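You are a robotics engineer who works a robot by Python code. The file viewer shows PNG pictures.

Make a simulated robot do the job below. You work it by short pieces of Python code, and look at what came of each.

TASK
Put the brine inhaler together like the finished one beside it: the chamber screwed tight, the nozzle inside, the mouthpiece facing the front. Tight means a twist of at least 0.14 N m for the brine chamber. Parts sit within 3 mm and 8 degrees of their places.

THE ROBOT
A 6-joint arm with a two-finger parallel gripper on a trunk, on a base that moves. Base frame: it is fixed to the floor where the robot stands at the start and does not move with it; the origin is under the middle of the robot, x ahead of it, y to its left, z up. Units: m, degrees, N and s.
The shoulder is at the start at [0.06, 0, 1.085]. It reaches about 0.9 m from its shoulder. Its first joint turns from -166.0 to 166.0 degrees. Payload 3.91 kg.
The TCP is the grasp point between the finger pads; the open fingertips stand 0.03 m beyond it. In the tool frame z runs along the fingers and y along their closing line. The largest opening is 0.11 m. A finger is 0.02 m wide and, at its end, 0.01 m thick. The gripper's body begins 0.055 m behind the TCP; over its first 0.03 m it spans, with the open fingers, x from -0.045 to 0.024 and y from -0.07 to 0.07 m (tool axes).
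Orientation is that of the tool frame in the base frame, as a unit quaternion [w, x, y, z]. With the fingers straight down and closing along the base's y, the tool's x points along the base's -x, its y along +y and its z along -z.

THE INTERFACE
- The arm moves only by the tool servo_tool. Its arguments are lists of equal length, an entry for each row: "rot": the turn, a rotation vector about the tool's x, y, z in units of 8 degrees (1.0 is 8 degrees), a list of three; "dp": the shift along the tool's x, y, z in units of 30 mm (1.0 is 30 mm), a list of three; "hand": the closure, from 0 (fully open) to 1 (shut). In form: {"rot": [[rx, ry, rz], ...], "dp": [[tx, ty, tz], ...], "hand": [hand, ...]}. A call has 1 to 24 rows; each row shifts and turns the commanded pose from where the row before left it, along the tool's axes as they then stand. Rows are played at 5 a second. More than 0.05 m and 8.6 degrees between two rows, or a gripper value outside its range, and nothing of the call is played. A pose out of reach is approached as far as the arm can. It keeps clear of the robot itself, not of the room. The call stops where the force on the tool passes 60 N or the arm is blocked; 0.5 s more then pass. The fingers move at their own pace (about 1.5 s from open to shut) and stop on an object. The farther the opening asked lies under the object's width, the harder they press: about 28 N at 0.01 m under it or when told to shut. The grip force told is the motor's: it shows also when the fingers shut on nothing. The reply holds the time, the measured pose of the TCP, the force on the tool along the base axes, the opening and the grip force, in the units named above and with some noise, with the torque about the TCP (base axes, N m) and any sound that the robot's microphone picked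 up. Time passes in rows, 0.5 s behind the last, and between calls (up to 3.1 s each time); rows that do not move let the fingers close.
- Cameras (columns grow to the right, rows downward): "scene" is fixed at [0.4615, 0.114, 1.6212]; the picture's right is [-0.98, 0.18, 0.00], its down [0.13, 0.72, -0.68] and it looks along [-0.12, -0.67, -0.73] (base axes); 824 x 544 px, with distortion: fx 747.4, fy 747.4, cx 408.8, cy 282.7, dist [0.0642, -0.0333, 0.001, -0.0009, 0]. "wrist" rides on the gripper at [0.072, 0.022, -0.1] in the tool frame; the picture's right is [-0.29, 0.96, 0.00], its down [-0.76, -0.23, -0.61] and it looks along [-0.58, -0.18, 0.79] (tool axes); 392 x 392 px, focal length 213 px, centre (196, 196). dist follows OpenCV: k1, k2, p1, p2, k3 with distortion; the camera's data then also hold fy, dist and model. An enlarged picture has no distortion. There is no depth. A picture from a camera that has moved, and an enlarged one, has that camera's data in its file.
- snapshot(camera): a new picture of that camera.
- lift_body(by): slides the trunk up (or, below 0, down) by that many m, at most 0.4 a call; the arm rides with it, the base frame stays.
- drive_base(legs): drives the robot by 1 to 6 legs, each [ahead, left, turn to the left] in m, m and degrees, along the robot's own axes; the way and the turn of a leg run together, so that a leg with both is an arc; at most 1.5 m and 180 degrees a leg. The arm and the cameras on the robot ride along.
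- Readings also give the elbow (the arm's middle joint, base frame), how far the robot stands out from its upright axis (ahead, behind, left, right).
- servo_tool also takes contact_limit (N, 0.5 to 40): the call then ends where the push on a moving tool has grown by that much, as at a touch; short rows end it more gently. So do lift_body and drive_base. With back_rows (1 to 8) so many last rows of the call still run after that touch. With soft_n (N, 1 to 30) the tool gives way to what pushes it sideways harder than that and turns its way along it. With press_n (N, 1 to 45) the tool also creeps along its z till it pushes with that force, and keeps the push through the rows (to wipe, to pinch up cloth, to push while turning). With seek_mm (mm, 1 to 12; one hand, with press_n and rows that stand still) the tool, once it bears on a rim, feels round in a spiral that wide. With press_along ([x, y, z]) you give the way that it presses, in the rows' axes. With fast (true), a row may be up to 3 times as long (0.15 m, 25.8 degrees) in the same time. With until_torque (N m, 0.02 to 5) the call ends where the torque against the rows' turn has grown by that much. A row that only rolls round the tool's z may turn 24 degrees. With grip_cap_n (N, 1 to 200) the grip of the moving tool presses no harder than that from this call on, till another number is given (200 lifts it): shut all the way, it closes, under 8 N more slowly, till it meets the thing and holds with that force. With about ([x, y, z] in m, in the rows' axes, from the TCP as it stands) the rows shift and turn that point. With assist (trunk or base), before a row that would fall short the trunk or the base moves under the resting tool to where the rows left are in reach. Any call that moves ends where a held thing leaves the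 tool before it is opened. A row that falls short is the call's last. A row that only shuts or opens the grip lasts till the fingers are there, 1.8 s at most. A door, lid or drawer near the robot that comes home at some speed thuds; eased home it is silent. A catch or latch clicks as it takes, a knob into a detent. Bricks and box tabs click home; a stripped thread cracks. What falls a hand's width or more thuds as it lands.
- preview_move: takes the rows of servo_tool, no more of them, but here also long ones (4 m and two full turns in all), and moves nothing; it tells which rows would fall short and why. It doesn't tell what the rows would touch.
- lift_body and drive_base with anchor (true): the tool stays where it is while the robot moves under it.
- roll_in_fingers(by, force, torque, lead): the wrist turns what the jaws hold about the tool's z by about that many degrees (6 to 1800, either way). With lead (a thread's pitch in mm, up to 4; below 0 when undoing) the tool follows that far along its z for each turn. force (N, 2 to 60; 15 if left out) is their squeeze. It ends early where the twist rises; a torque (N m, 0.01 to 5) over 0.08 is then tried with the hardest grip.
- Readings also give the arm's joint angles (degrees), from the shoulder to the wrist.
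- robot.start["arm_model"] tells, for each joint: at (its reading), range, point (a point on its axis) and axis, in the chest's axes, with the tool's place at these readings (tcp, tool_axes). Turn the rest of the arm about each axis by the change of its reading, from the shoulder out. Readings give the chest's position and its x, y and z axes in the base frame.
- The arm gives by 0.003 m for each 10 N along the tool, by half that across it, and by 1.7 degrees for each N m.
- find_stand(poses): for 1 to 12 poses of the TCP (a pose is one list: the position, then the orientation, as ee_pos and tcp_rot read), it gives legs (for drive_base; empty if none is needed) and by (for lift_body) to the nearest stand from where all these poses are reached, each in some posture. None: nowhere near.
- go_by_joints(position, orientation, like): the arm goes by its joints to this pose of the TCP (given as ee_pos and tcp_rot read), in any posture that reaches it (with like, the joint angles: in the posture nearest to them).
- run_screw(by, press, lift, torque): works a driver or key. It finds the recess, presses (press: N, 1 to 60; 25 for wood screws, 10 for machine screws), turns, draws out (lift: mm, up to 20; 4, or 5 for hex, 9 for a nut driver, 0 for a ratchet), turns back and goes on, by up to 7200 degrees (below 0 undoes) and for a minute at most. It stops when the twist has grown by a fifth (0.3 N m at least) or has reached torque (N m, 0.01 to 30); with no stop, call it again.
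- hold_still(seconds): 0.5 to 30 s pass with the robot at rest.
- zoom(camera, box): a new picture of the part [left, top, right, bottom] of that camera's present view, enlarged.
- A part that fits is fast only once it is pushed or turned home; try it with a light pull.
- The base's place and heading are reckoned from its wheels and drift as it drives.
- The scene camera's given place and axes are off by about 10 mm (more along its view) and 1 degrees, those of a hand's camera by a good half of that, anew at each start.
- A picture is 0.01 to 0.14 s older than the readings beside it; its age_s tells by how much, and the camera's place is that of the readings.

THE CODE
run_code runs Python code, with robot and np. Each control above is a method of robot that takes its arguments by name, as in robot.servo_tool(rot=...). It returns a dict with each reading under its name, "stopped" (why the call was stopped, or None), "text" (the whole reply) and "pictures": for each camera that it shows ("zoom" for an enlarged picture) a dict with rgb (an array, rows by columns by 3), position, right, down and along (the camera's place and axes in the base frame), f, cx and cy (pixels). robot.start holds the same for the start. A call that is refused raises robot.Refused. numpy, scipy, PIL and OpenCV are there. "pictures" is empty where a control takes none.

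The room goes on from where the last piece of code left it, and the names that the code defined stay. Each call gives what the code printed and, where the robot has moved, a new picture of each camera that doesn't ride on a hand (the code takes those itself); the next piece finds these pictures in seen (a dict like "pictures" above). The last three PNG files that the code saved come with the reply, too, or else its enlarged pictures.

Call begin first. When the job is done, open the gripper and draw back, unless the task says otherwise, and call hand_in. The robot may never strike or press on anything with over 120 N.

Request:
begin()

```text
The code runs in /workdir/runs/start0.
time_s: 0.0
ee_pos: [0.0584, -0.4665, 1.1957]
tcp_rot: [0.0, 0.001, 1.0, 0.001]
wrist_force: [-0.5, -0.1, -0.6]
wrist_torque: [0.06, -0.01, 0.0]
opening: 0.11
gripper_force: 0.1
joint angles: [90.1, 25.5, 0.0, 63.6, 0.0, 91.0, -90.1]
elbow: [0.0614, -0.1298, 1.4273]
trunk travel left (down, up): [-0.525, 0.065]
robot x, y, heading: [-0.0031, -0.002, -0.1]
stands out: [0.296, 0.296, 0.296, 0.537]
chest position: [0.0, -0.0004, 1.0856]
chest axes: [[1.0, 0.0, 0.0003], [0.0, 1.0, 0.0006], [-0.0003, -0.0006, 1.0]]
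at 0 s; pictures: scene
```

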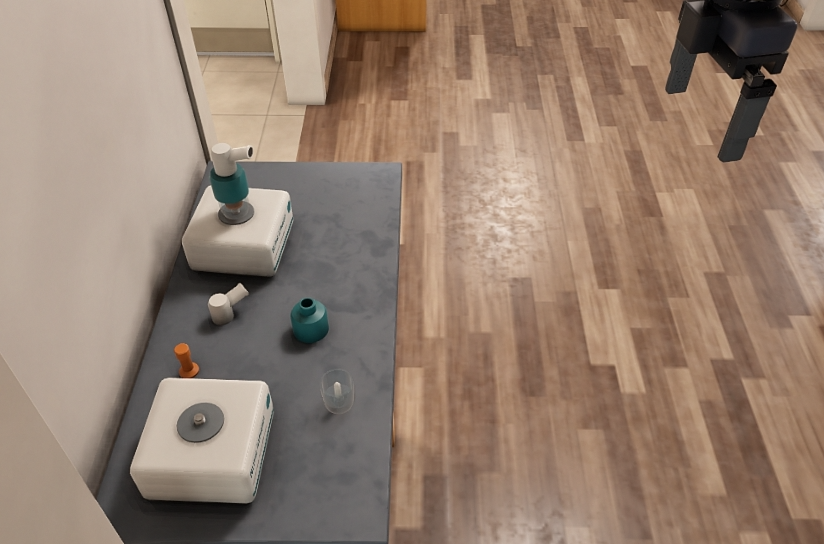

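```python
import cv2
from PIL import Image
print(robot.start.keys())
print(robot.start['arm_model'])
print(robot.start['text'])
def sv(p,name):
    Image.fromarray(np.asarray(p['rgb']).astype(np.uint8)).save(name)
z1=robot.zoom(camera='scene',box=[170,130,310,280])['pictures']['zoom']; sv(z1,'z1.png')
z2=robot.zoom(camera='scene',box=[160,270,370,420])['pictures']['zoom']; sv(z2,'z2.png')
z3=robot.zoom(camera='scene',box=[120,360,290,510])['pictures']['zoom']; sv(z3,'z3.png')
for z in (z1,z2,z3): print({k:(v.shape if k=='rgb' else v) for k,v in z.items()})
print({k:(v.shape if k=='rgb' else v) for k,v in robot.start['pictures']['scene'].items()})
```

```text
dict_keys(['stopped', 'text', 'time_s', 'ee_pos', 'tcp_rot', 'wrist_force', 'wrist_torque', 'opening', 'gripper_force', 'joint angles', 'elbow', 'trunk travel left (down, up)', 'robot x, y, heading', 'stands out', 'chest position', 'chest axes', 'pictures', 'arm_model'])
{'at': [90.13, 25.48, 0.0, 63.56, -0.01, 90.96, -90.13], 'range': [[-164.0, 164.0], [-84.0, 118.0], [0.0, 0.0], [2.0, 152.0], [-164.0, 164.0], [-115.0, 115.0], [-172.0, 172.0]], 'point': [[0.0603, 0.0005, -0.1655], [0.0603, 0.0006, 0.0001], [0.0602, -0.0463, 0.0987], [0.0601, -0.1287, 0.3417], [0.0599, -0.2367, 0.3136], [0.0593, -0.4652, 0.3175], [0.0593, -0.4652, 0.2475]], 'axis': [[-0.0003, -0.0006, -1.0], [1.0, -0.0023, -0.0003], [0.0, 0.0, 0.0], [1.0, -0.0023, -0.0003], [-0.0023, -0.9998, 0.0173], [1.0, -0.0023, -0.0004], [-0.0004, -0.0006, -1.0]], 'slides': [False, False, False, False, False, False, False], 'tcp': [0.0593, -0.4653, 0.1125], 'tool_axes': [[-1.0, 0.0, 0.0004], [0.0, 1.0, -0.0006], [-0.0004, -0.0006, -1.0]]}
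time_s: 0.0
ee_pos: [0.0584, -0.4665, 1.1957]
tcp_rot: [0.0, 0.001, 1.0, 0.001]
wrist_force: [-0.5, -0.1, -0.6]
wrist_torque: [0.06, -0.01, 0.0]
opening: 0.11
gripper_force: 0.1
joint angles: [90.1, 25.5, 0.0, 63.6, 0.0, 91.0, -90.1]
elbow: [0.0614, -0.1298, 1.4273]
trunk travel left (down, up): [-0.525, 0.065]
robot x, y, heading: [-0.0031, -0.002, -0.1]
stands out: [0.296, 0.296, 0.296, 0.537]
chest position: [0.0, -0.0004, 1.0856]
chest axes: [[1.0, 0.0, 0.0003], [0.0, 1.0, 0.0006], [-0.0003, -0.0006, 1.0]]
{'position': array([0.4615, 0.114 , 1.6212]), 'right': array([-0.9834,  0.1813,  0.    ]), 'down': array([ 0.1329,  0.7213, -0.6798]), 'along': array([-0.1232, -0.6685, -0.7334]), 'f': 2715.4, 'cx': 1021.5, 'cy': 552.8, 'age_s': 0.109, 'rgb': (543, 824, 3)}
{'position': array([0.4615, 0.114 , 1.6212]), 'right': array([-0.9834,  0.1813,  0.    ]), 'down': array([ 0.1329,  0.7213, -0.6798]), 'along': array([-0.1232, -0.6685, -0.7334]), 'f': 2712.3, 'cx': 930.3, 'cy': 46.1, 'age_s': 0.109, 'rgb': (543, 824, 3)}
{'position': array([0.4615, 0.114 , 1.6212]), 'right': array([-0.9834,  0.1813,  0.    ]), 'down': array([ 0.1329,  0.7213, -0.6798]), 'along': array([-0.1232, -0.6685, -0.7334]), 'f': 2723.0, 'cx': 1147.2, 'cy': -278.4, 'age_s': 0.109, 'rgb': (543, 824, 3)}
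{'position': array([0.4615, 0.114 , 1.6212]), 'right': array([-0.9834,  0.1813,  0.    ]), 'down': array([ 0.1329,  0.7213, -0.6798]), 'along': array([-0.1232, -0.6685, -0.7334]), 'f': 747.4, 'cx': 408.8, 'cy': 282.7, 'fy': 747.4, 'dist': array([ 0.0642, -0.0333,  0.001 , -0.0009,  0.    ]), 'model': 'radial', 'age_s': 0.109, 'rgb': (544, 824, 3)}
at 0 s; pictures: z1.png, z2.png, z3.png
```

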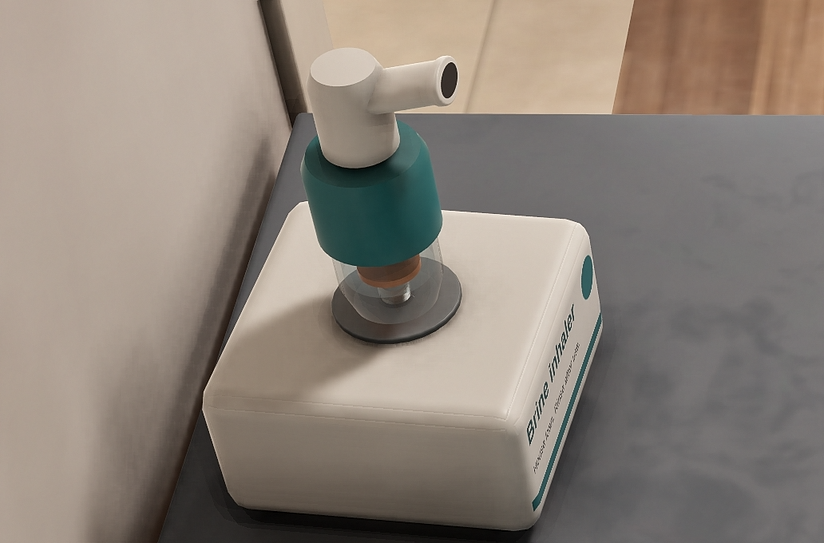

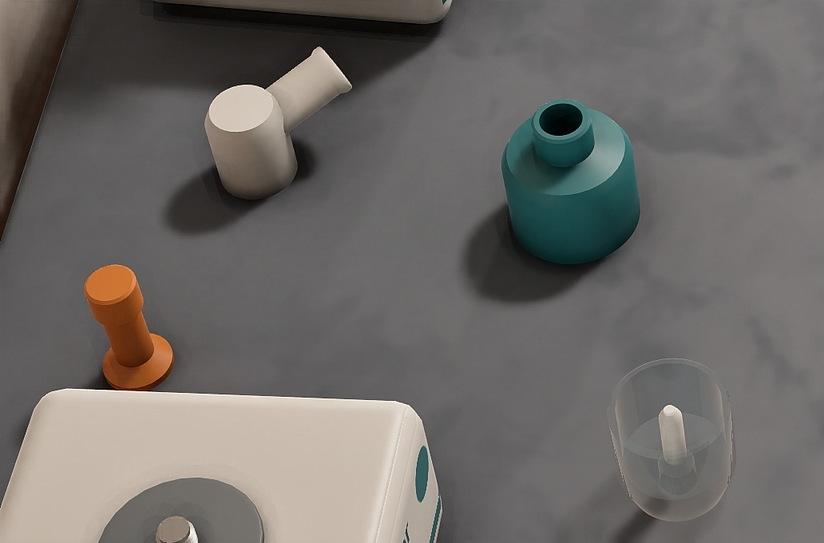

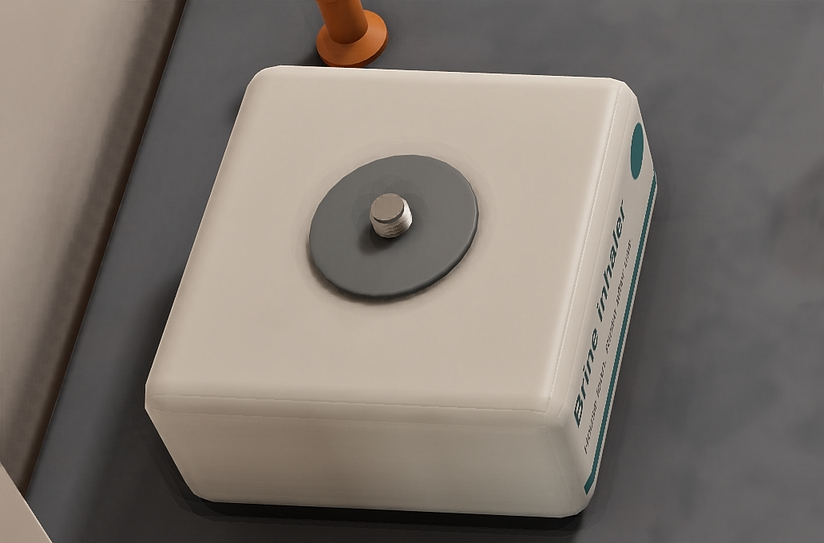

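```python
S0=robot.start['pictures']['scene']
def ray(p,u,v):
    if 'dist' in p and p.get('dist') is not None:
        K=np.array([[p['f'],0,p['cx']],[0,p.get('fy',p['f']),p['cy']],[0,0,1]])
        xy=cv2.undistortPoints(np.array([[[u,v]]],float),K,np.array(p['dist'],float))[0,0]
    else:
        xy=np.array([(u-p['cx'])/p['f'],(v-p['cy'])/p['f']])
    d=np.array(p['right'])*xy[0]+np.array(p['down'])*xy[1]+np.array(p['along'])
    return np.array(p['position'],float),d/np.linalg.norm(d)
def onz(p,u,v,z):
    o,d=ray(p,u,v); return o+d*(z-o[2])/d[2]
def proj(p,P):
    q=np.array(P)-p['position']; a=q@p['along']
    x=q@p['right']/a; y=q@p['down']/a
    if 'dist' in p and p.get('dist') is not None:
        k1,k2,p1,p2,k3=p['dist']; r2=x*x+y*y; s=1+k1*r2+k2*r2*r2+k3*r2**3
        x,y=x*s+2*p1*x*y+p2*(r2+2*x*x), y*s+p1*(r2+2*y*y)+2*p2*x*y
    return np.array([p['cx']+p['f']*x,p['cy']+p.get('fy',p['f'])*y])
for z in (0.75,0.8,0.85,0.9):
    print(z,[np.round(onz(S0,u,v,z),3) for u,v in [(401,163),(388,540),(210,162),(97,495),(338,402),(310,330),(222,315),(188,369)]])
a=robot.zoom(camera='scene',box=[190,135,280,235])['pictures']['zoom']; sv(a,'z1.png')
b=robot.zoom(camera='scene',box=[290,350,380,430])['pictures']['zoom']; sv(b,'z2.png')
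c=robot.zoom(camera='scene',box=[150,280,260,390])['pictures']['zoom']; sv(c,'z3.png')
print(a['f'],b['f'],c['f'])
```

```text
0.75 [array([ 0.274, -0.982,  0.75 ]), array([ 0.416, -0.271,  0.75 ]), array([ 0.623, -1.048,  0.75 ]), array([ 0.761, -0.397,  0.75 ]), array([ 0.452, -0.477,  0.75 ]), array([ 0.478, -0.612,  0.75 ]), array([ 0.607, -0.666,  0.75 ]), array([ 0.655, -0.572,  0.75 ])]
0.8 [array([ 0.285, -0.919,  0.8  ]), array([ 0.418, -0.249,  0.8  ]), array([ 0.613, -0.981,  0.8  ]), array([ 0.744, -0.367,  0.8  ]), array([ 0.453, -0.443,  0.8  ]), array([ 0.477, -0.57 ,  0.8  ]), array([ 0.598, -0.621,  0.8  ]), array([ 0.644, -0.533,  0.8  ])]
0.85 [array([ 0.296, -0.856,  0.85 ]), array([ 0.421, -0.227,  0.85 ]), array([ 0.604, -0.914,  0.85 ]), array([ 0.727, -0.338,  0.85 ]), array([ 0.453, -0.409,  0.85 ]), array([ 0.476, -0.529,  0.85 ]), array([ 0.59 , -0.576,  0.85 ]), array([ 0.633, -0.493,  0.85 ])]
0.9 [array([ 0.307, -0.793,  0.9  ]), array([ 0.424, -0.205,  0.9  ]), array([ 0.595, -0.848,  0.9  ]), array([ 0.71 , -0.309,  0.9  ]), array([ 0.454, -0.375,  0.9  ]), array([ 0.475, -0.487,  0.9  ]), array([ 0.582, -0.532,  0.9  ]), array([ 0.622, -0.454,  0.9  ])]
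4074.2 5085.3 3705.8
at 0 s; pictures: z1.png, z2.png, z3.png
```

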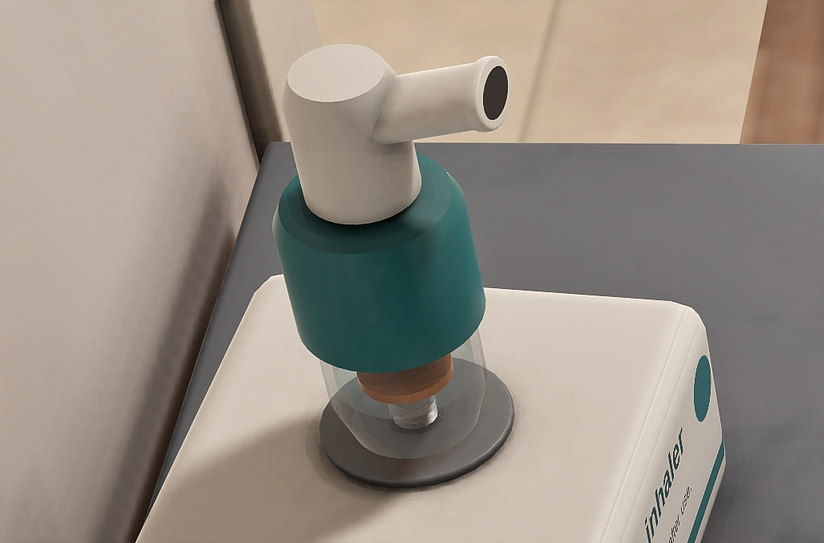

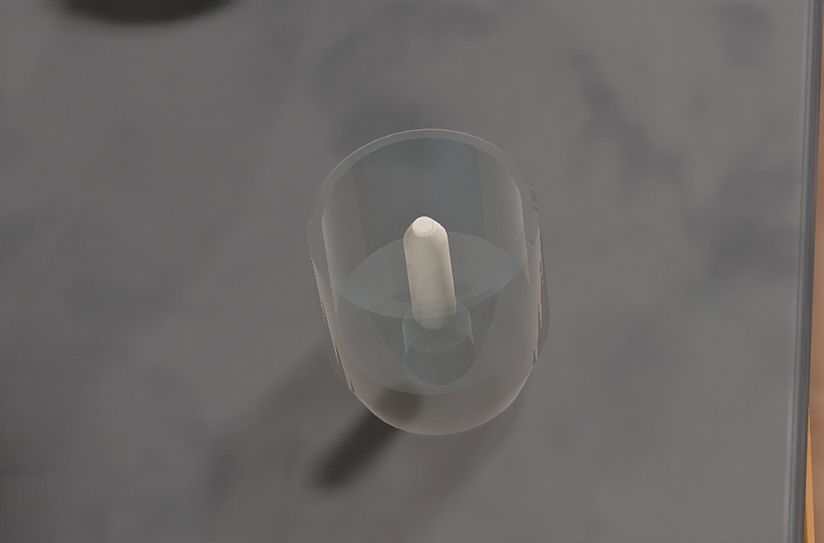

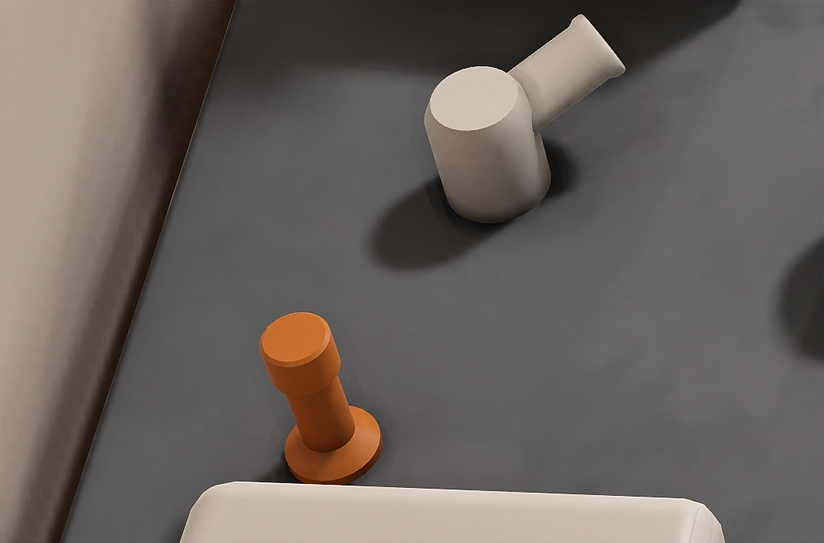

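```python
from scipy.spatial.transform import Rotation as Rot
def q2R(q): return Rot.from_quat([q[1],q[2],q[3],q[0]]).as_matrix()
def R2q(R):
    x,y,z,w=Rot.from_matrix(R).as_quat(); return [w,x,y,z]
Rdown=np.array([[-1,0,0],[0,1,0],[0,0,-1]],float)
def Rz(a): return Rot.from_euler('z',a,degrees=True).as_matrix()
def Ry(a): return Rot.from_euler('y',a,degrees=True).as_matrix()
def Rx(a): return Rot.from_euler('x',a,degrees=True).as_matrix()
def Ryaw(a): return Rz(a)@Rdown
w=robot.snapshot(camera='wrist')
print(w['text']); print(w.keys())
p=w['pictures']['wrist']; print({k:(v.shape if k=='rgb' else v) for k,v in p.items()})
sv(p,'w.png')
```

```text
taken
dict_keys(['stopped', 'text', 'taken', 'pictures'])
{'position': array([-0.0126, -0.4458,  1.2953]), 'right': array([ 2.906e-01,  9.569e-01, -3.000e-04]), 'down': array([ 0.76  , -0.2307,  0.6075]), 'along': array([ 0.5813, -0.1768, -0.7943]), 'f': 213.2, 'cx': 196.0, 'cy': 196.0, 'age_s': 0.092, 'rgb': (392, 392, 3)}
at 0 s; pictures: w.png
```

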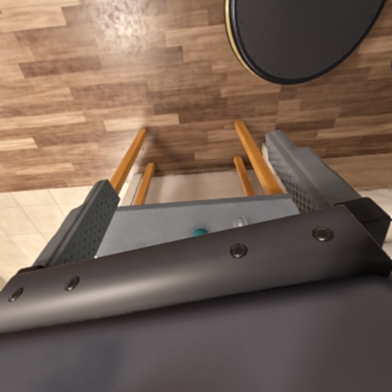

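```python
class St: pass
st=St(); st.r=robot.start; st.hand=0.0
def upd(r):
    if 'ee_pos' in r: st.r=r
    return r
def pose(): return np.array(st.r['ee_pos'],float), q2R(st.r['tcp_rot'])
def brief(r,tag=''):
    R=q2R(r['tcp_rot']); 
    yaw=np.degrees(np.arctan2(-R[1,0],-R[0,0]))
    print(tag,'pos',r['ee_pos'],'z',np.round(R[:,2],3),'yaw %.1f'%yaw,'F',r.get('wrist_force'),'T',r.get('wrist_torque'),'open',r['opening'],'gf',r['gripper_force'],'stop',r['stopped'])
def rows_to(p0,R0,p1,R1,step=0.025,rstep=7.0,n=None):
    rv=Rot.from_matrix(R0.T@R1).as_rotvec(); ang=np.degrees(np.linalg.norm(rv))
    if n is None: n=max(1,int(np.ceil(max(np.linalg.norm(p1-p0)/step,ang/rstep))))
    rot=[];dp=[];R=R0.copy()
    for i in range(n):
        dp.append((R.T@((p1-p0)/n)/0.03).tolist()); rot.append((np.degrees(rv/n)/8).tolist())
        R=R@Rot.from_rotvec(rv/n).as_matrix()
    return rot,dp
def move(p1,R1=None,step=0.025,rstep=7.0,hand=None,settle=0,quiet=False,**kw):
    p0,R0=pose(); p1=np.array(p1,float)
    if R1 is None: R1=R0
    if hand is not None: st.hand=hand
    rot,dp=rows_to(p0,R0,p1,R1,step,rstep)
    rot+= [[0,0,0]]*settle; dp+=[[0,0,0]]*settle
    for i in range(0,len(rot),24):
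        r=upd(robot.servo_tool(rot=rot[i:i+24],dp=dp[i:i+24],hand=[st.hand]*len(rot[i:i+24]),**kw))
        if r['stopped']: break
    if not quiet: brief(r,'move')
    return r
def prev(p1,R1):
    p0,R0=pose(); rot,dp=rows_to(p0,R0,np.array(p1,float),R1,n=12)
    return robot.preview_move(rot=rot,dp=dp,hand=[st.hand]*12)['text']
def snap(name=None,cam='wrist',scale=2):
    p=robot.snapshot(camera=cam)['pictures'][cam]
    if name:
        im=Image.fromarray(np.asarray(p['rgb']).astype(np.uint8))
        if cam=='wrist': im=im.resize((im.width*scale,im.height*scale),Image.BICUBIC)
        im.save(name)
    return p
def zoom(cam,box,name=None):
    p=robot.zoom(camera=cam,box=[int(round(b)) for b in box])['pictures']['zoom']
    if name: sv(p,name)
    return p
print(onz(p,143,129,0),onz(p,238,122,0),onz(p,152,165,0),onz(p,237,157,0))
p0,R0=pose()
R1=Rz(25)@Ry(-45)@Rdown
print(R1[:,2])
print(prev(p0+[0.05,0,0.03],R1))
```

```text
[ 0.3426993  -0.89571115  0.        ] [ 0.47030423 -0.32753233  0.        ] [ 0.5903373  -0.94588447  0.        ] [ 7.00019659e-01 -3.75103901e-01  2.22044605e-16]
[ 0.64085638  0.29883624 -0.70710678]
every row is in reach
at 0 s; pictures: scene
```

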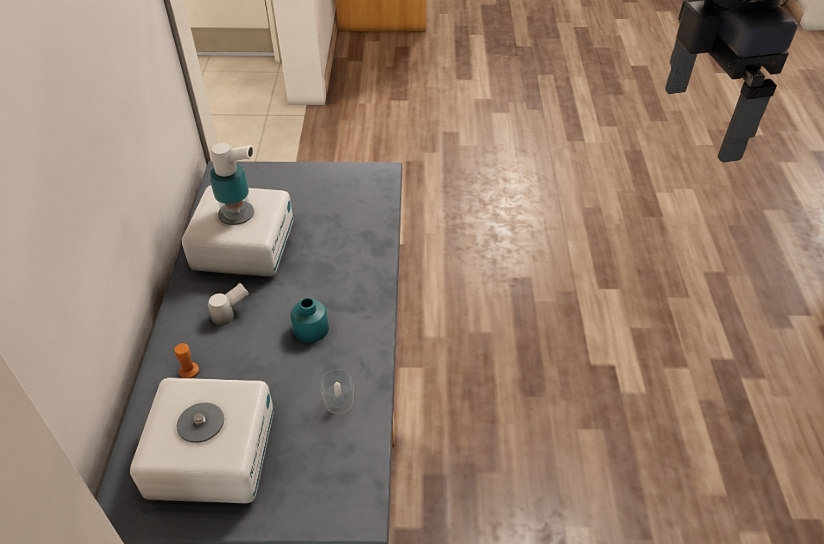

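```python
move(p0+[0.05,0,0.03],R1)
wa=snap('wa.png')
R2=Rz(25)@Ry(-75)@Rdown
print(prev(p0+[0.08,0,0.06],R2))
move(p0+[0.08,0,0.06],R2)
wb=snap('wb.png'); print(st.r['text'])
```

```text
move pos [0.1088, -0.4674, 1.228] z [ 0.637  0.302 -0.709] yaw 25.2 F [-0.4, 0.2, 0.1] T [-0.02, -0.01, -0.02] open 0.11 gf 0.0 stop None
would fall short: row 3, 5, 7, 9, 11 (row 3: joint 5 at its end (1 is at the shoulder); short by 0.004 m and 3.0 degrees; no clear posture reaches the last pose from here; it does with the base -0.1 m ahead and 0.0 to the left; it does with the tool turned by [-3.0, -2.0, -14.0] degrees about the base axes; with assist the robot looks for a place from which the rows are in reach)
move pos [0.1128, -0.4646, 1.228] z [ 0.68   0.307 -0.666] yaw 25.1 F [-0.4, 0.3, 0.6] T [0.01, 0.0, 0.01] open 0.11 gf 0.0 stop None
time_s: 3.5
ee_pos: [0.1128, -0.4646, 1.228]
tcp_rot: [0.4, -0.196, 0.891, 0.084]
wrist_force: [-0.4, 0.3, 0.6]
wrist_torque: [0.01, 0.0, 0.01]
opening: 0.11
gripper_force: 0.0
joint angles: [99.3, 37.5, 0.0, 51.8, 43.3, 114.9, -113.8]
elbow: [0.0279, -0.1956, 1.3922]
out of reach, approached as far as the arm can: row 1 (row 1: joint 5 at its end (1 is at the shoulder); short by 0.003 m and 2.0 degrees)
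joints allow a turn about the tool's z of: [280.0, -50.0]
trunk travel left (down, up): [-0.525, 0.065]
robot x, y, heading: [-0.0031, -0.002, -0.1]
stands out: [0.296, 0.296, 0.296, 0.581]
chest position: [-0.0002, -0.0006, 1.0856]
chest axes: [[1.0, 0.0, 0.0004], [0.0, 1.0, 0.0007], [-0.0004, -0.0007, 1.0]]
at 3 s; pictures: scene, wa.png, wb.png
```

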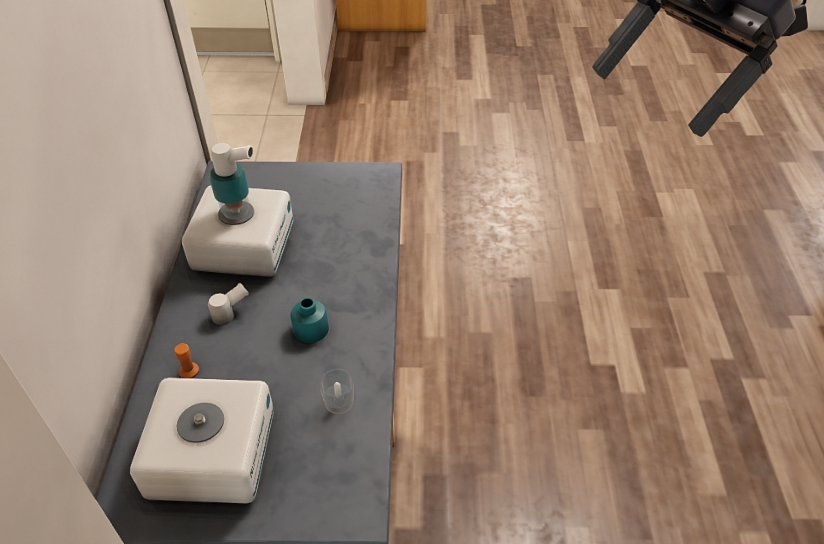

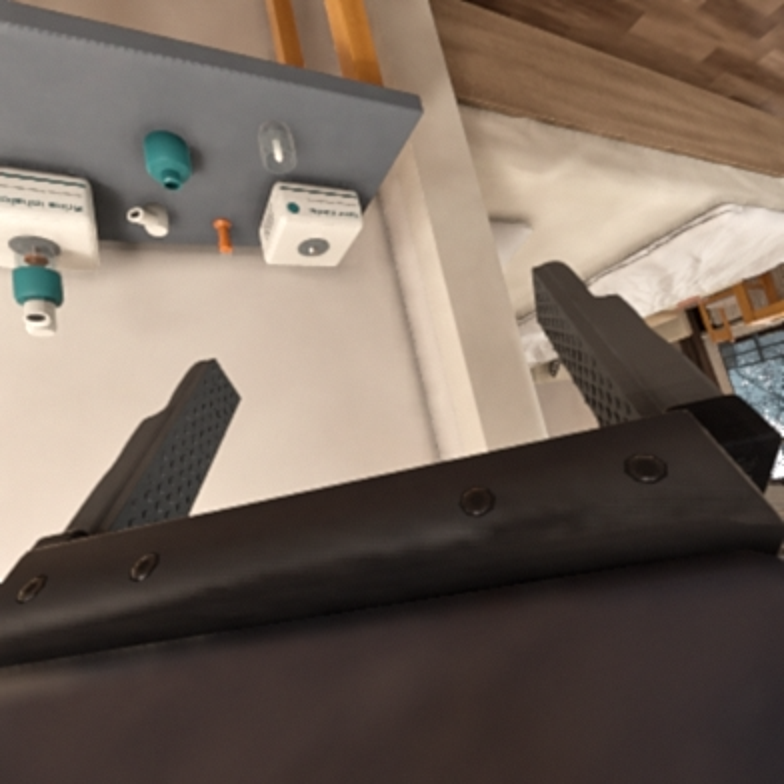

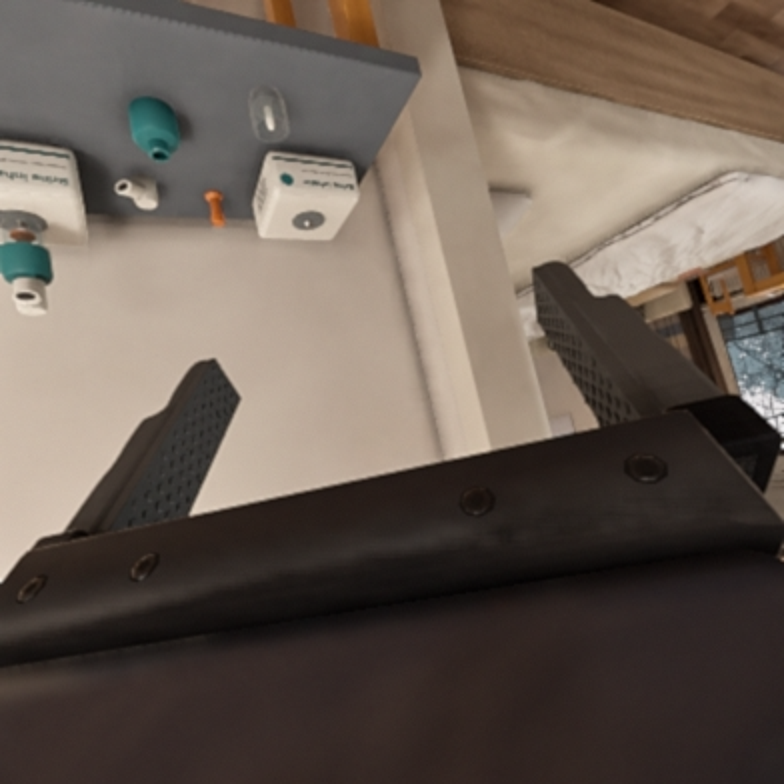

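```python
def tri(obs):
    A=np.zeros((3,3));b=np.zeros(3);L=[]
    for p,u,v in obs:
        o,d=ray(p,u,v); M=np.eye(3)-np.outer(d,d); A+=M;b+=M@o;L.append((o,M))
    X=np.linalg.solve(A,b)
    return X,[round(float(np.linalg.norm(M@(X-o))),4) for o,M in L]
for n,s,w in [('stud',(199,418),(312,247)),('teal',(307,303),(172,184)),('noz',(182,349),(226,250)),('pin',(337,385),(279,157)),('mouth',(218,301),(157,230)),('fin',(221,149),(42,330))]:
    X,e=tri([(S0,*s),(wa,w[0]/2,w[1]/2)]); print(n,np.round(X,3),e)
# pier edges: vertical lines
def az(p,u,v):
    o,d=ray(p,u,v); return o[:2],d[:2]/np.linalg.norm(d[:2])
def inter(a,b):
    t=np.linalg.solve(np.array([a[1],-b[1]]).T,b[0]-a[0]); return a[0]+a[1]*t[0]
s=az(S0,60,447)
for u,v in [(487,450),(543,435),(440,455)]:
    print(inter(s,az(wa,u/2,v/2)))
for z in (0.78,0.8,0.82): print(z,onz(wa,423/2,108/2,z),onz(wa,364/2,210/2,z),onz(wa,100/2,243/2,z),onz(wa,250/2,250/2,z),onz(wa,0,28/2,z))
```

```text
stud [ 0.617 -0.403  0.888] [0.0105, 0.0105]
teal [ 0.48  -0.572  0.871] [0.0106, 0.0106]
noz [ 0.644 -0.532  0.864] [0.0134, 0.0134]
pin [ 0.457 -0.443  0.855] [0.0116, 0.0116]
mouth [ 0.6   -0.618  0.851] [0.0127, 0.0127]
fin [ 0.563 -0.755  1.001] [0.0091, 0.0091]
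[ 0.64239795 -0.18774506]
[ 0.59581617 -0.11004477]
[ 0.68265176 -0.25489004]
0.78 [ 0.47241385 -0.24139471  0.78      ] [ 0.70399884 -0.28865955  0.78      ] [ 0.75842977 -0.75195629  0.78      ] [ 0.81820583 -0.50680966  0.78      ] [ 0.38691905 -0.69270727  0.78      ]
0.8 [ 0.45179227 -0.25240992  0.8       ] [ 0.67345928 -0.29765058  0.8       ] [ 0.72555911 -0.74110591  0.8       ] [ 0.78277518 -0.50645806  0.8       ] [ 0.36995892 -0.68439432  0.8       ]
0.82 [ 0.43117069 -0.26342514  0.82      ] [ 0.64291971 -0.3066416   0.82      ] [ 0.69268846 -0.73025553  0.82      ] [ 0.74734452 -0.50610647  0.82      ] [ 0.35299879 -0.67608138  0.82      ]
at 3 s; pictures: none, as the robot has not moved
```

```python
move([0.06,-0.44,1.22],Ryaw(0))
r=upd(robot.drive_base(legs=[[0.0,-0.36,0],[0,0,-11],[0.025,0,0]]))
print(r['text'])
```

```text
move pos [0.0609, -0.4395, 1.2229] z [ 0.006  0.002 -1.   ] yaw 0.3 F [-0.4, 0.3, 0.2] T [-0.01, -0.02, -0.01] open 0.11 gf 0.1 stop None
time_s: 9.0
ee_pos: [-0.0049, -0.8048, 1.2218]
tcp_rot: [0.004, 0.094, 0.996, 0.002]
wrist_force: [-0.9, -0.4, 0.1]
wrist_torque: [-0.01, -0.02, -0.02]
opening: 0.11
gripper_force: 0.2
joint angles: [90.1, 21.1, 0.0, 65.2, 0.3, 93.9, -90.6]
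elbow: [0.0623, -0.4713, 1.4346]
trunk travel left (down, up): [-0.525, 0.065]
robot x, y, heading: [0.0279, -0.3644, -11.5]
stands out: [0.296, 0.296, 0.296, 0.511]
chest position: [0.0224, -0.3616, 1.0849]
chest axes: [[0.9802, -0.1978, 0.0008], [0.1978, 0.9802, 0.0005], [-0.0009, -0.0003, 1.0]]
at 9 s; pictures: scene
```

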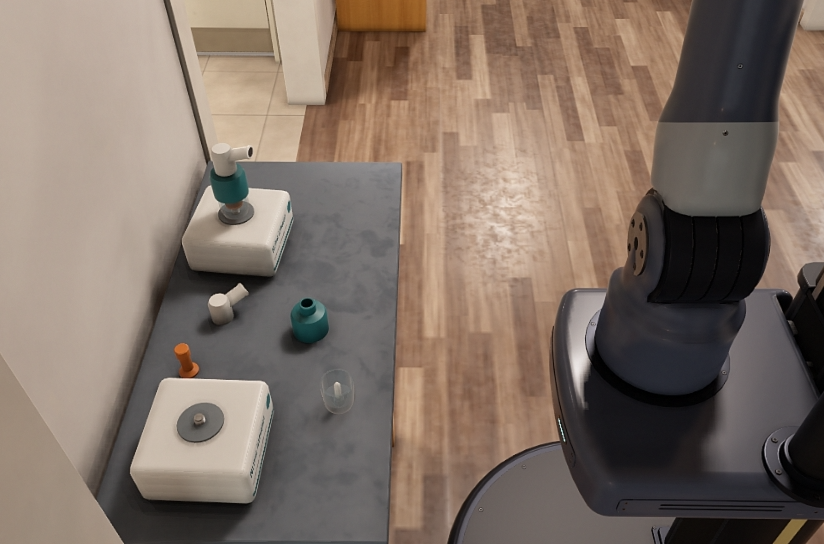

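```python
YAW=-11.0
for P in ([0.17,-0.78,1.22],[0.33,-0.68,1.22],[0.45,-0.52,1.2]):
    r=move(P,Ryaw(YAW),step=0.03)
    if r['stopped']: break
print(st.r['text'])
w1=snap('w1.png')
```

```text
move pos [0.1685, -0.7807, 1.2179] z [ 0.     0.002 -1.   ] yaw -11.0 F [-0.2, 0.1, 0.5] T [0.03, -0.03, -0.01] open 0.11 gf 0.0 stop None
move pos [0.3323, -0.6811, 1.2197] z [-0.002  0.    -1.   ] yaw -11.0 F [-0.7, -0.2, -0.7] T [-0.03, -0.04, 0.03] open 0.11 gf 0.1 stop None
move pos [0.4504, -0.5205, 1.202] z [-0.002 -0.002 -1.   ] yaw -11.0 F [0.8, 0.4, -0.8] T [-0.01, 0.01, -0.01] open 0.11 gf 0.0 stop None
time_s: 15.4
ee_pos: [0.4504, -0.5205, 1.202]
tcp_rot: [-0.001, 0.096, 0.995, -0.001]
wrist_force: [0.8, 0.4, -0.8]
wrist_torque: [-0.01, 0.01, -0.01]
opening: 0.11
gripper_force: 0.0
joint angles: [10.3, 14.1, 0.0, 77.4, -0.2, 88.7, -10.7]
elbow: [0.1377, -0.3948, 1.4435]
joints allow a turn about the tool's z of: [180.0, -160.0]
trunk travel left (down, up): [-0.525, 0.065]
robot x, y, heading: [0.0279, -0.3644, -11.5]
stands out: [0.494, 0.296, 0.296, 0.296]
chest position: [0.0242, -0.3631, 1.0855]
chest axes: [[0.9803, -0.1976, -0.0004], [0.1976, 0.9803, -0.0003], [0.0005, 0.0002, 1.0]]
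at 15 s; pictures: scene, w1.png
```

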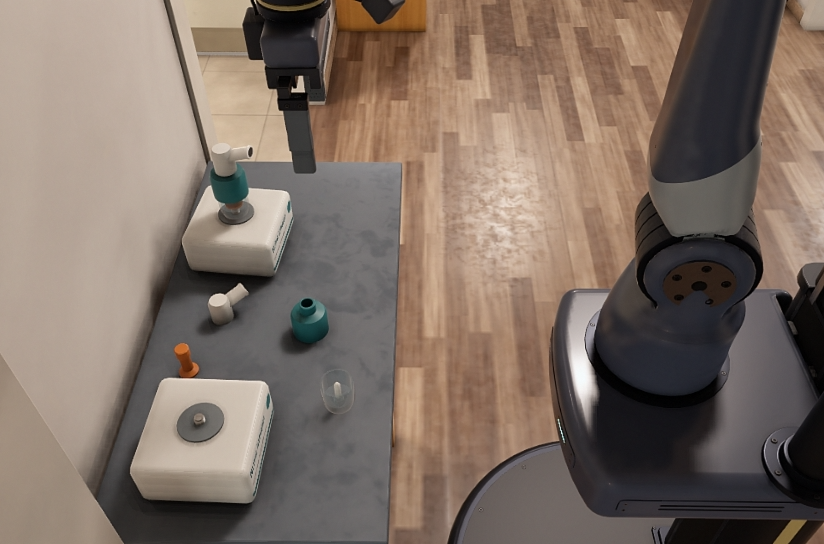

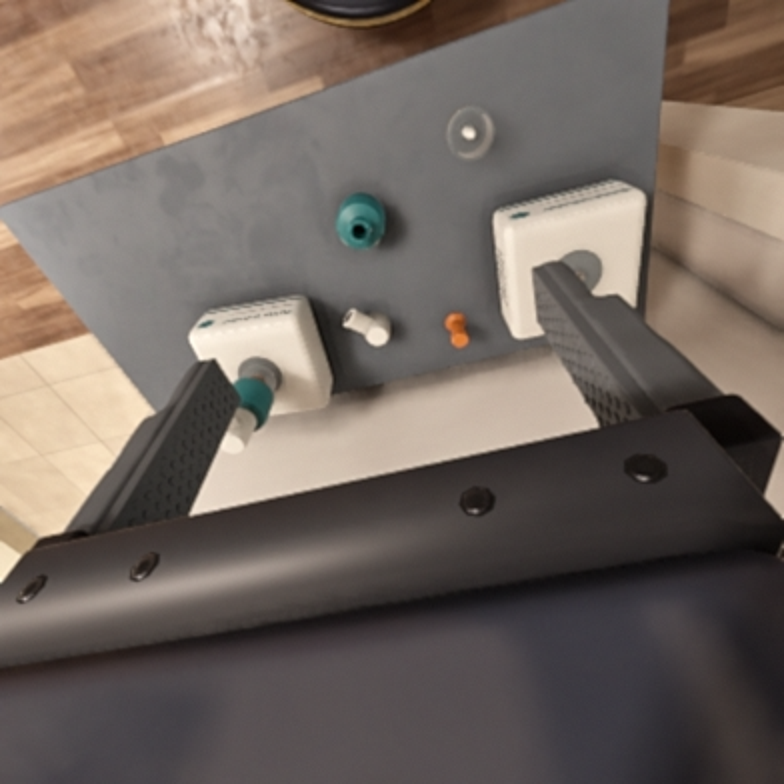

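```python
move([0.50,-0.46,1.05],Ryaw(YAW),settle=2)
w2=snap('w2.png')
F0={'stud':[0.617,-0.403,0.888],'teal':[0.48,-0.572,0.871],'noz':[0.644,-0.532,0.864],'pin':[0.457,-0.443,0.855],'mouth':[0.6,-0.618,0.851]}
ims=[]
for k,P in F0.items():
    u,v=proj(w2,P); print(k,u,v)
    z=zoom('wrist',[u-33,v-33,u+33,v+33]); ims.append(z['rgb']); print(z['rgb'].shape,z['f'],z['position'])
def sheet(ims,name,cols=3,labels=None):
    h=max(i.shape[0] for i in ims); w=max(i.shape[1] for i in ims)
    rows=(len(ims)+cols-1)//cols
    S=np.zeros((rows*h,cols*w,3),np.uint8)
    for i,im in enumerate(ims):
        S[(i//cols)*h:(i//cols)*h+im.shape[0],(i%cols)*w:(i%cols)*w+im.shape[1]]=im
        if labels: cv2.putText(S,str(labels[i]),((i%cols)*w+3,(i//cols)*h+14),cv2.FONT_HERSHEY_SIMPLEX,0.45,(255,255,0),1)
    Image.fromarray(S).save(name)
sheet(ims,'sh.png')
```

```text
move pos [0.4985, -0.4604, 1.048] z [-0.004 -0.004 -1.   ] yaw -11.1 F [-0.7, 0.2, 0.8] T [-0.01, 0.0, 0.01] open 0.11 gf 0.0 stop None
stud 272.6847809963547 169.92962223018895
(392, 392, 3) 1266.0 [ 0.4342 -0.4251  1.1465]
teal 116.4301476090605 135.75274458180206
(392, 392, 3) 1266.0 [ 0.4342 -0.4251  1.1465]
noz 199.18484511035888 205.13112195070963
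(392, 392, 3) 1266.0 [ 0.4342 -0.4251  1.1465]
pin 193.16340326467633 63.95758078042735
(392, 392, 3) 1266.0 [ 0.4342 -0.4251  1.1465]
mouth 144.79541511108306 200.82024367390136
(392, 392, 3) 1266.0 [ 0.4342 -0.4251  1.1465]
at 17 s; pictures: scene, w2.png, sh.png
```

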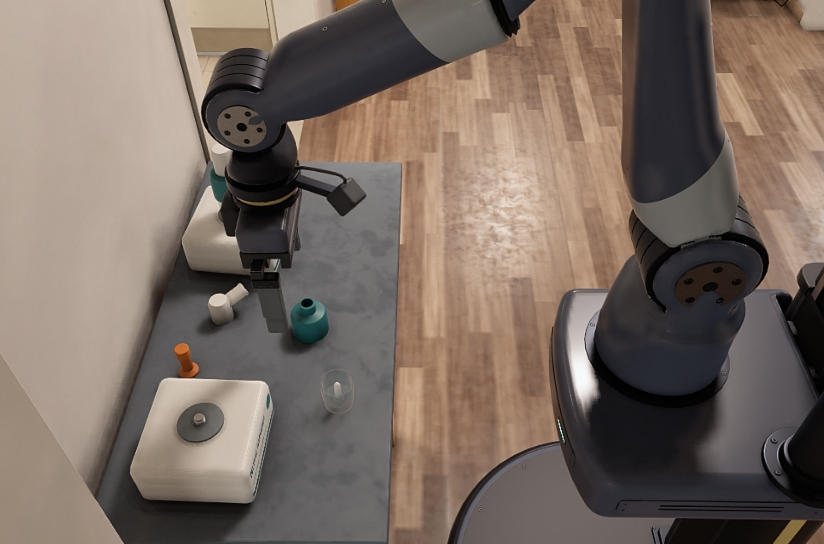

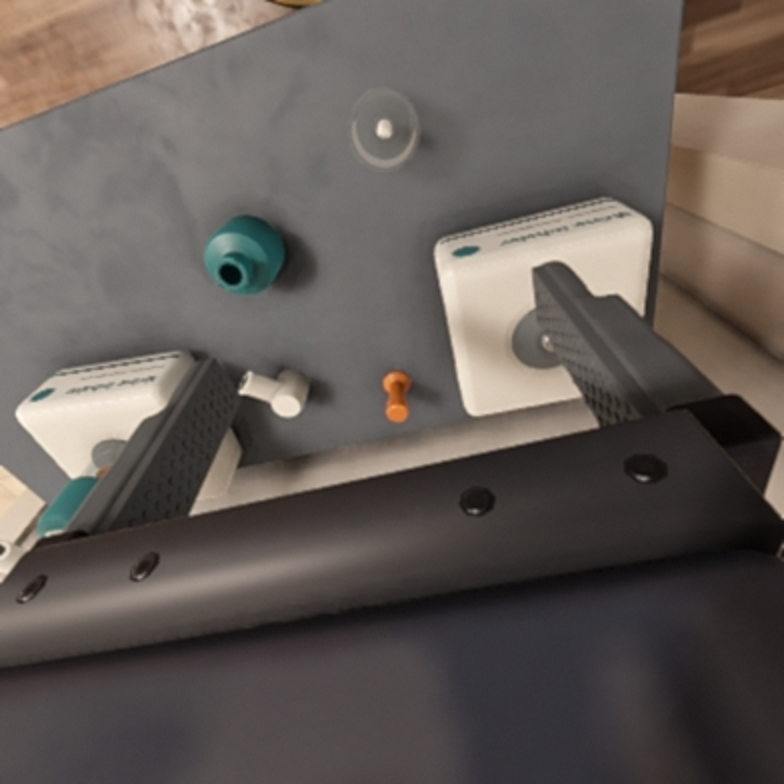

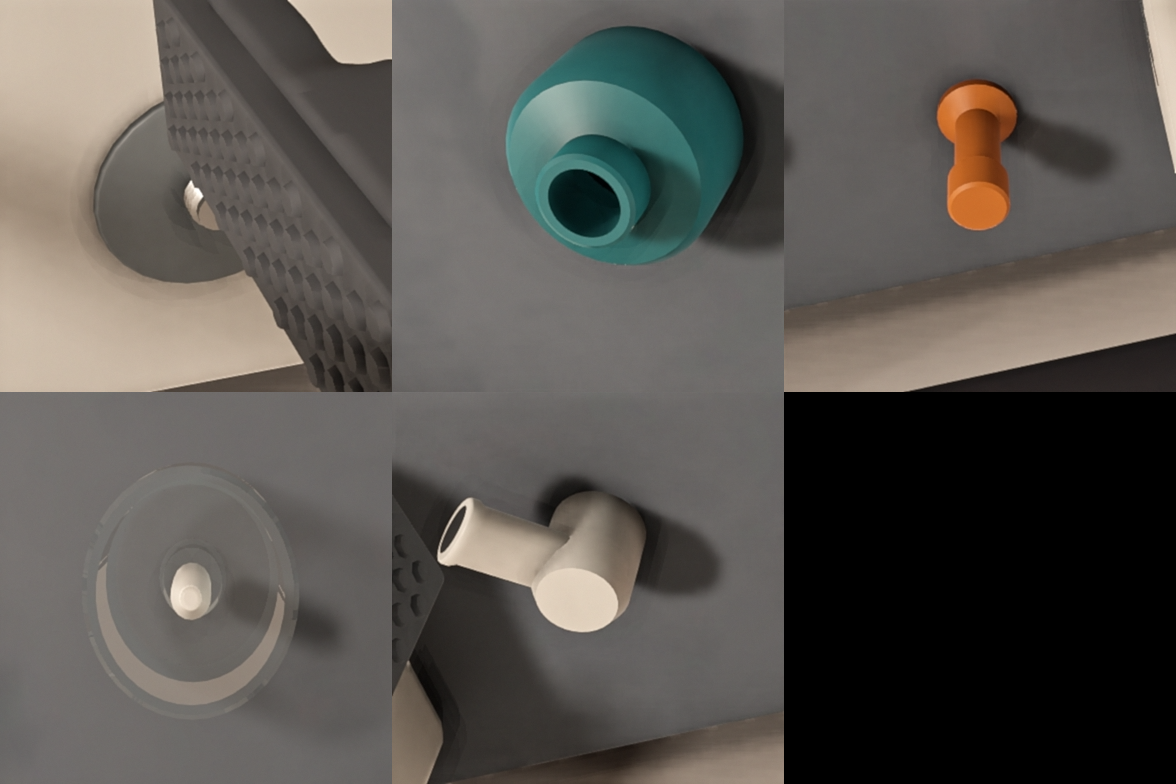

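```python
L=[]
for i in range(6):
    r=upd(robot.hold_still(seconds=0.5)); p=snap()
    print(r['ee_pos'],r['tcp_rot'],p['position'],p['along'],r['joint angles'],r['wrist_force'],r['wrist_torque'])
```

```text
[0.4985, -0.4604, 1.0483] [-0.002, 0.097, 0.995, -0.001] [ 0.4342 -0.4252  1.1468] [ 0.5343 -0.288  -0.7947] [0.3, 26.4, 0.0, 89.0, -0.2, 64.8, -0.6] [-0.2, -1.0, 0.9] [-0.02, -0.01, -0.03]
[0.4985, -0.4604, 1.0483] [-0.002, 0.097, 0.995, -0.001] [ 0.4342 -0.4252  1.1468] [ 0.5343 -0.2881 -0.7947] [0.3, 26.4, 0.0, 89.0, -0.2, 64.8, -0.6] [0.1, -0.2, 0.6] [0.01, 0.02, 0.04]
[0.4985, -0.4604, 1.0483] [-0.002, 0.097, 0.995, -0.001] [ 0.4342 -0.4252  1.1468] [ 0.5342 -0.2881 -0.7948] [0.3, 26.4, 0.0, 89.0, -0.2, 64.8, -0.6] [-0.9, 1.0, 0.0] [-0.01, -0.04, 0.01]
[0.4985, -0.4604, 1.0483] [-0.002, 0.097, 0.995, -0.001] [ 0.4342 -0.4252  1.1468] [ 0.5342 -0.2881 -0.7948] [0.3, 26.4, 0.0, 89.0, -0.2, 64.8, -0.6] [1.1, 0.3, 0.1] [-0.01, 0.01, 0.0]
[0.4985, -0.4604, 1.0483] [-0.002, 0.097, 0.995, -0.001] [ 0.4342 -0.4252  1.1468] [ 0.5342 -0.2881 -0.7947] [0.3, 26.4, 0.0, 89.0, -0.2, 64.8, -0.6] [0.8, 0.5, 0.4] [-0.01, 0.02, 0.0]
[0.4985, -0.4604, 1.0483] [-0.002, 0.097, 0.995, -0.001] [ 0.4342 -0.4252  1.1468] [ 0.5342 -0.2881 -0.7948] [0.3, 26.4, 0.0, 89.0, -0.2, 64.8, -0.6] [0.2, -0.5, 0.2] [0.0, -0.02, 0.0]
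at 20 s; pictures: scene
```

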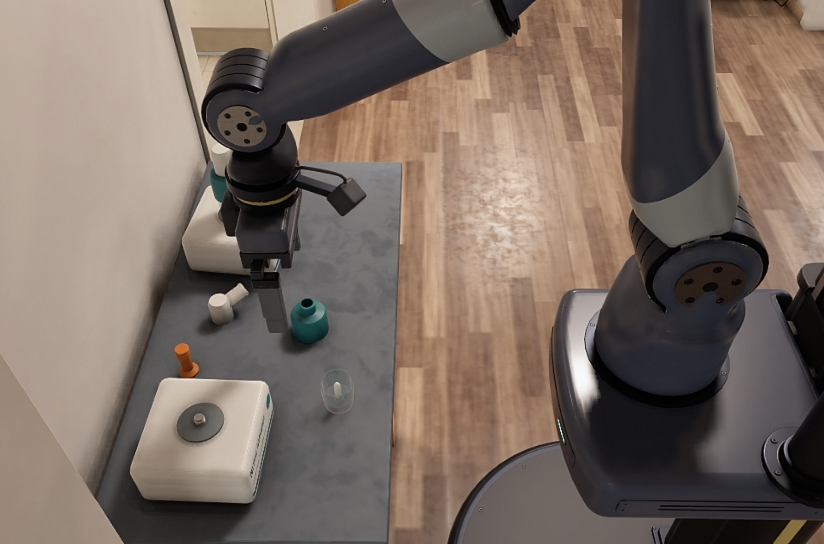

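```python
views=[]
def grab(keys=F0):
    w=snap(); d={'w':w,'r':st.r,'z':{}}
    for k in keys:
        u,v=proj(w,F0[k])
        if 33<u<359 and 33<v<359:
            d['z'][k]=zoom('wrist',[u-33,v-33,u+33,v+33])
    views.append(d); return d
grab()
poses=[([0.56,-0.46,1.03],Ryaw(-11)),
       ([0.54,-0.50,1.03],Ryaw(-75)),
       ([0.53,-0.50,1.04],Ryaw(55)),
       ([0.52,-0.46,1.03],Ryaw(-130)),
       ([0.47,-0.48,1.02],Rz(-11)@Ry(-25)@Rdown),
       ([0.54,-0.52,1.03],Rz(-11)@Rx(-18)@Rdown),
       ([0.54,-0.50,1.03],Rz(-11)@Rx(18)@Ry(-10)@Rdown)]
for P,R in poses:
    t=prev(P,R)
    if 'every row' not in t: print('skip',t); continue
    r=move(P,R,settle=3)
    if r['stopped']: break
    grab()
ims=[];lab=[]
for i,d in enumerate(views):
    for k in F0:
        ims.append(d['z'][k]['rgb'][96:296,96:296] if k in d['z'] else np.zeros((200,200,3),np.uint8)); lab.append(f'{i} {k}')
sheet(ims[:20],'sh1.png',5,lab[:20]); sheet(ims[20:],'sh2.png',5,lab[20:])
```

```text
move pos [0.561, -0.4599, 1.0299] z [ 0.001 -0.008 -1.   ] yaw -10.9 F [0.5, 0.4, -0.5] T [-0.01, -0.03, -0.01] open 0.11 gf 0.1 stop None
move pos [0.5402, -0.5002, 1.0297] z [ 0.     0.007 -1.   ] yaw -75.1 F [-0.2, -0.6, 0.1] T [0.01, 0.0, 0.03] open 0.11 gf 0.1 stop None
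move pos [0.5301, -0.4991, 1.0403] z [ 0.001 -0.002 -1.   ] yaw 55.3 F [0.7, 0.2, 1.1] T [-0.01, 0.01, 0.01] open 0.11 gf 0.1 stop None
skip would fall short: row 8, 9, 10, 11, 12 (row 8: joint 6 at its end (1 is at the shoulder); short by 0.001 m and 11.0 degrees; another posture of the arm reaches the last pose; with assist the robot looks for a place from which the rows are in reach)
move pos [0.4691, -0.481, 1.0195] z [ 0.416 -0.08  -0.906] yaw -11.3 F [-0.6, -0.7, 0.4] T [0.04, -0.01, 0.0] open 0.11 gf 0.1 stop None
move pos [0.5401, -0.5192, 1.0299] z [-0.059 -0.304 -0.951] yaw -11.2 F [-0.3, -0.1, 0.1] T [-0.03, 0.02, -0.03] open 0.11 gf 0.1 stop None
move pos [0.5419, -0.5004, 1.0306] z [ 0.229  0.264 -0.937] yaw -14.0 F [0.3, 0.2, 0.1] T [0.01, 0.01, 0.04] open 0.11 gf 0.0 stop None
at 36 s; pictures: scene, sh1.png, sh2.png
```

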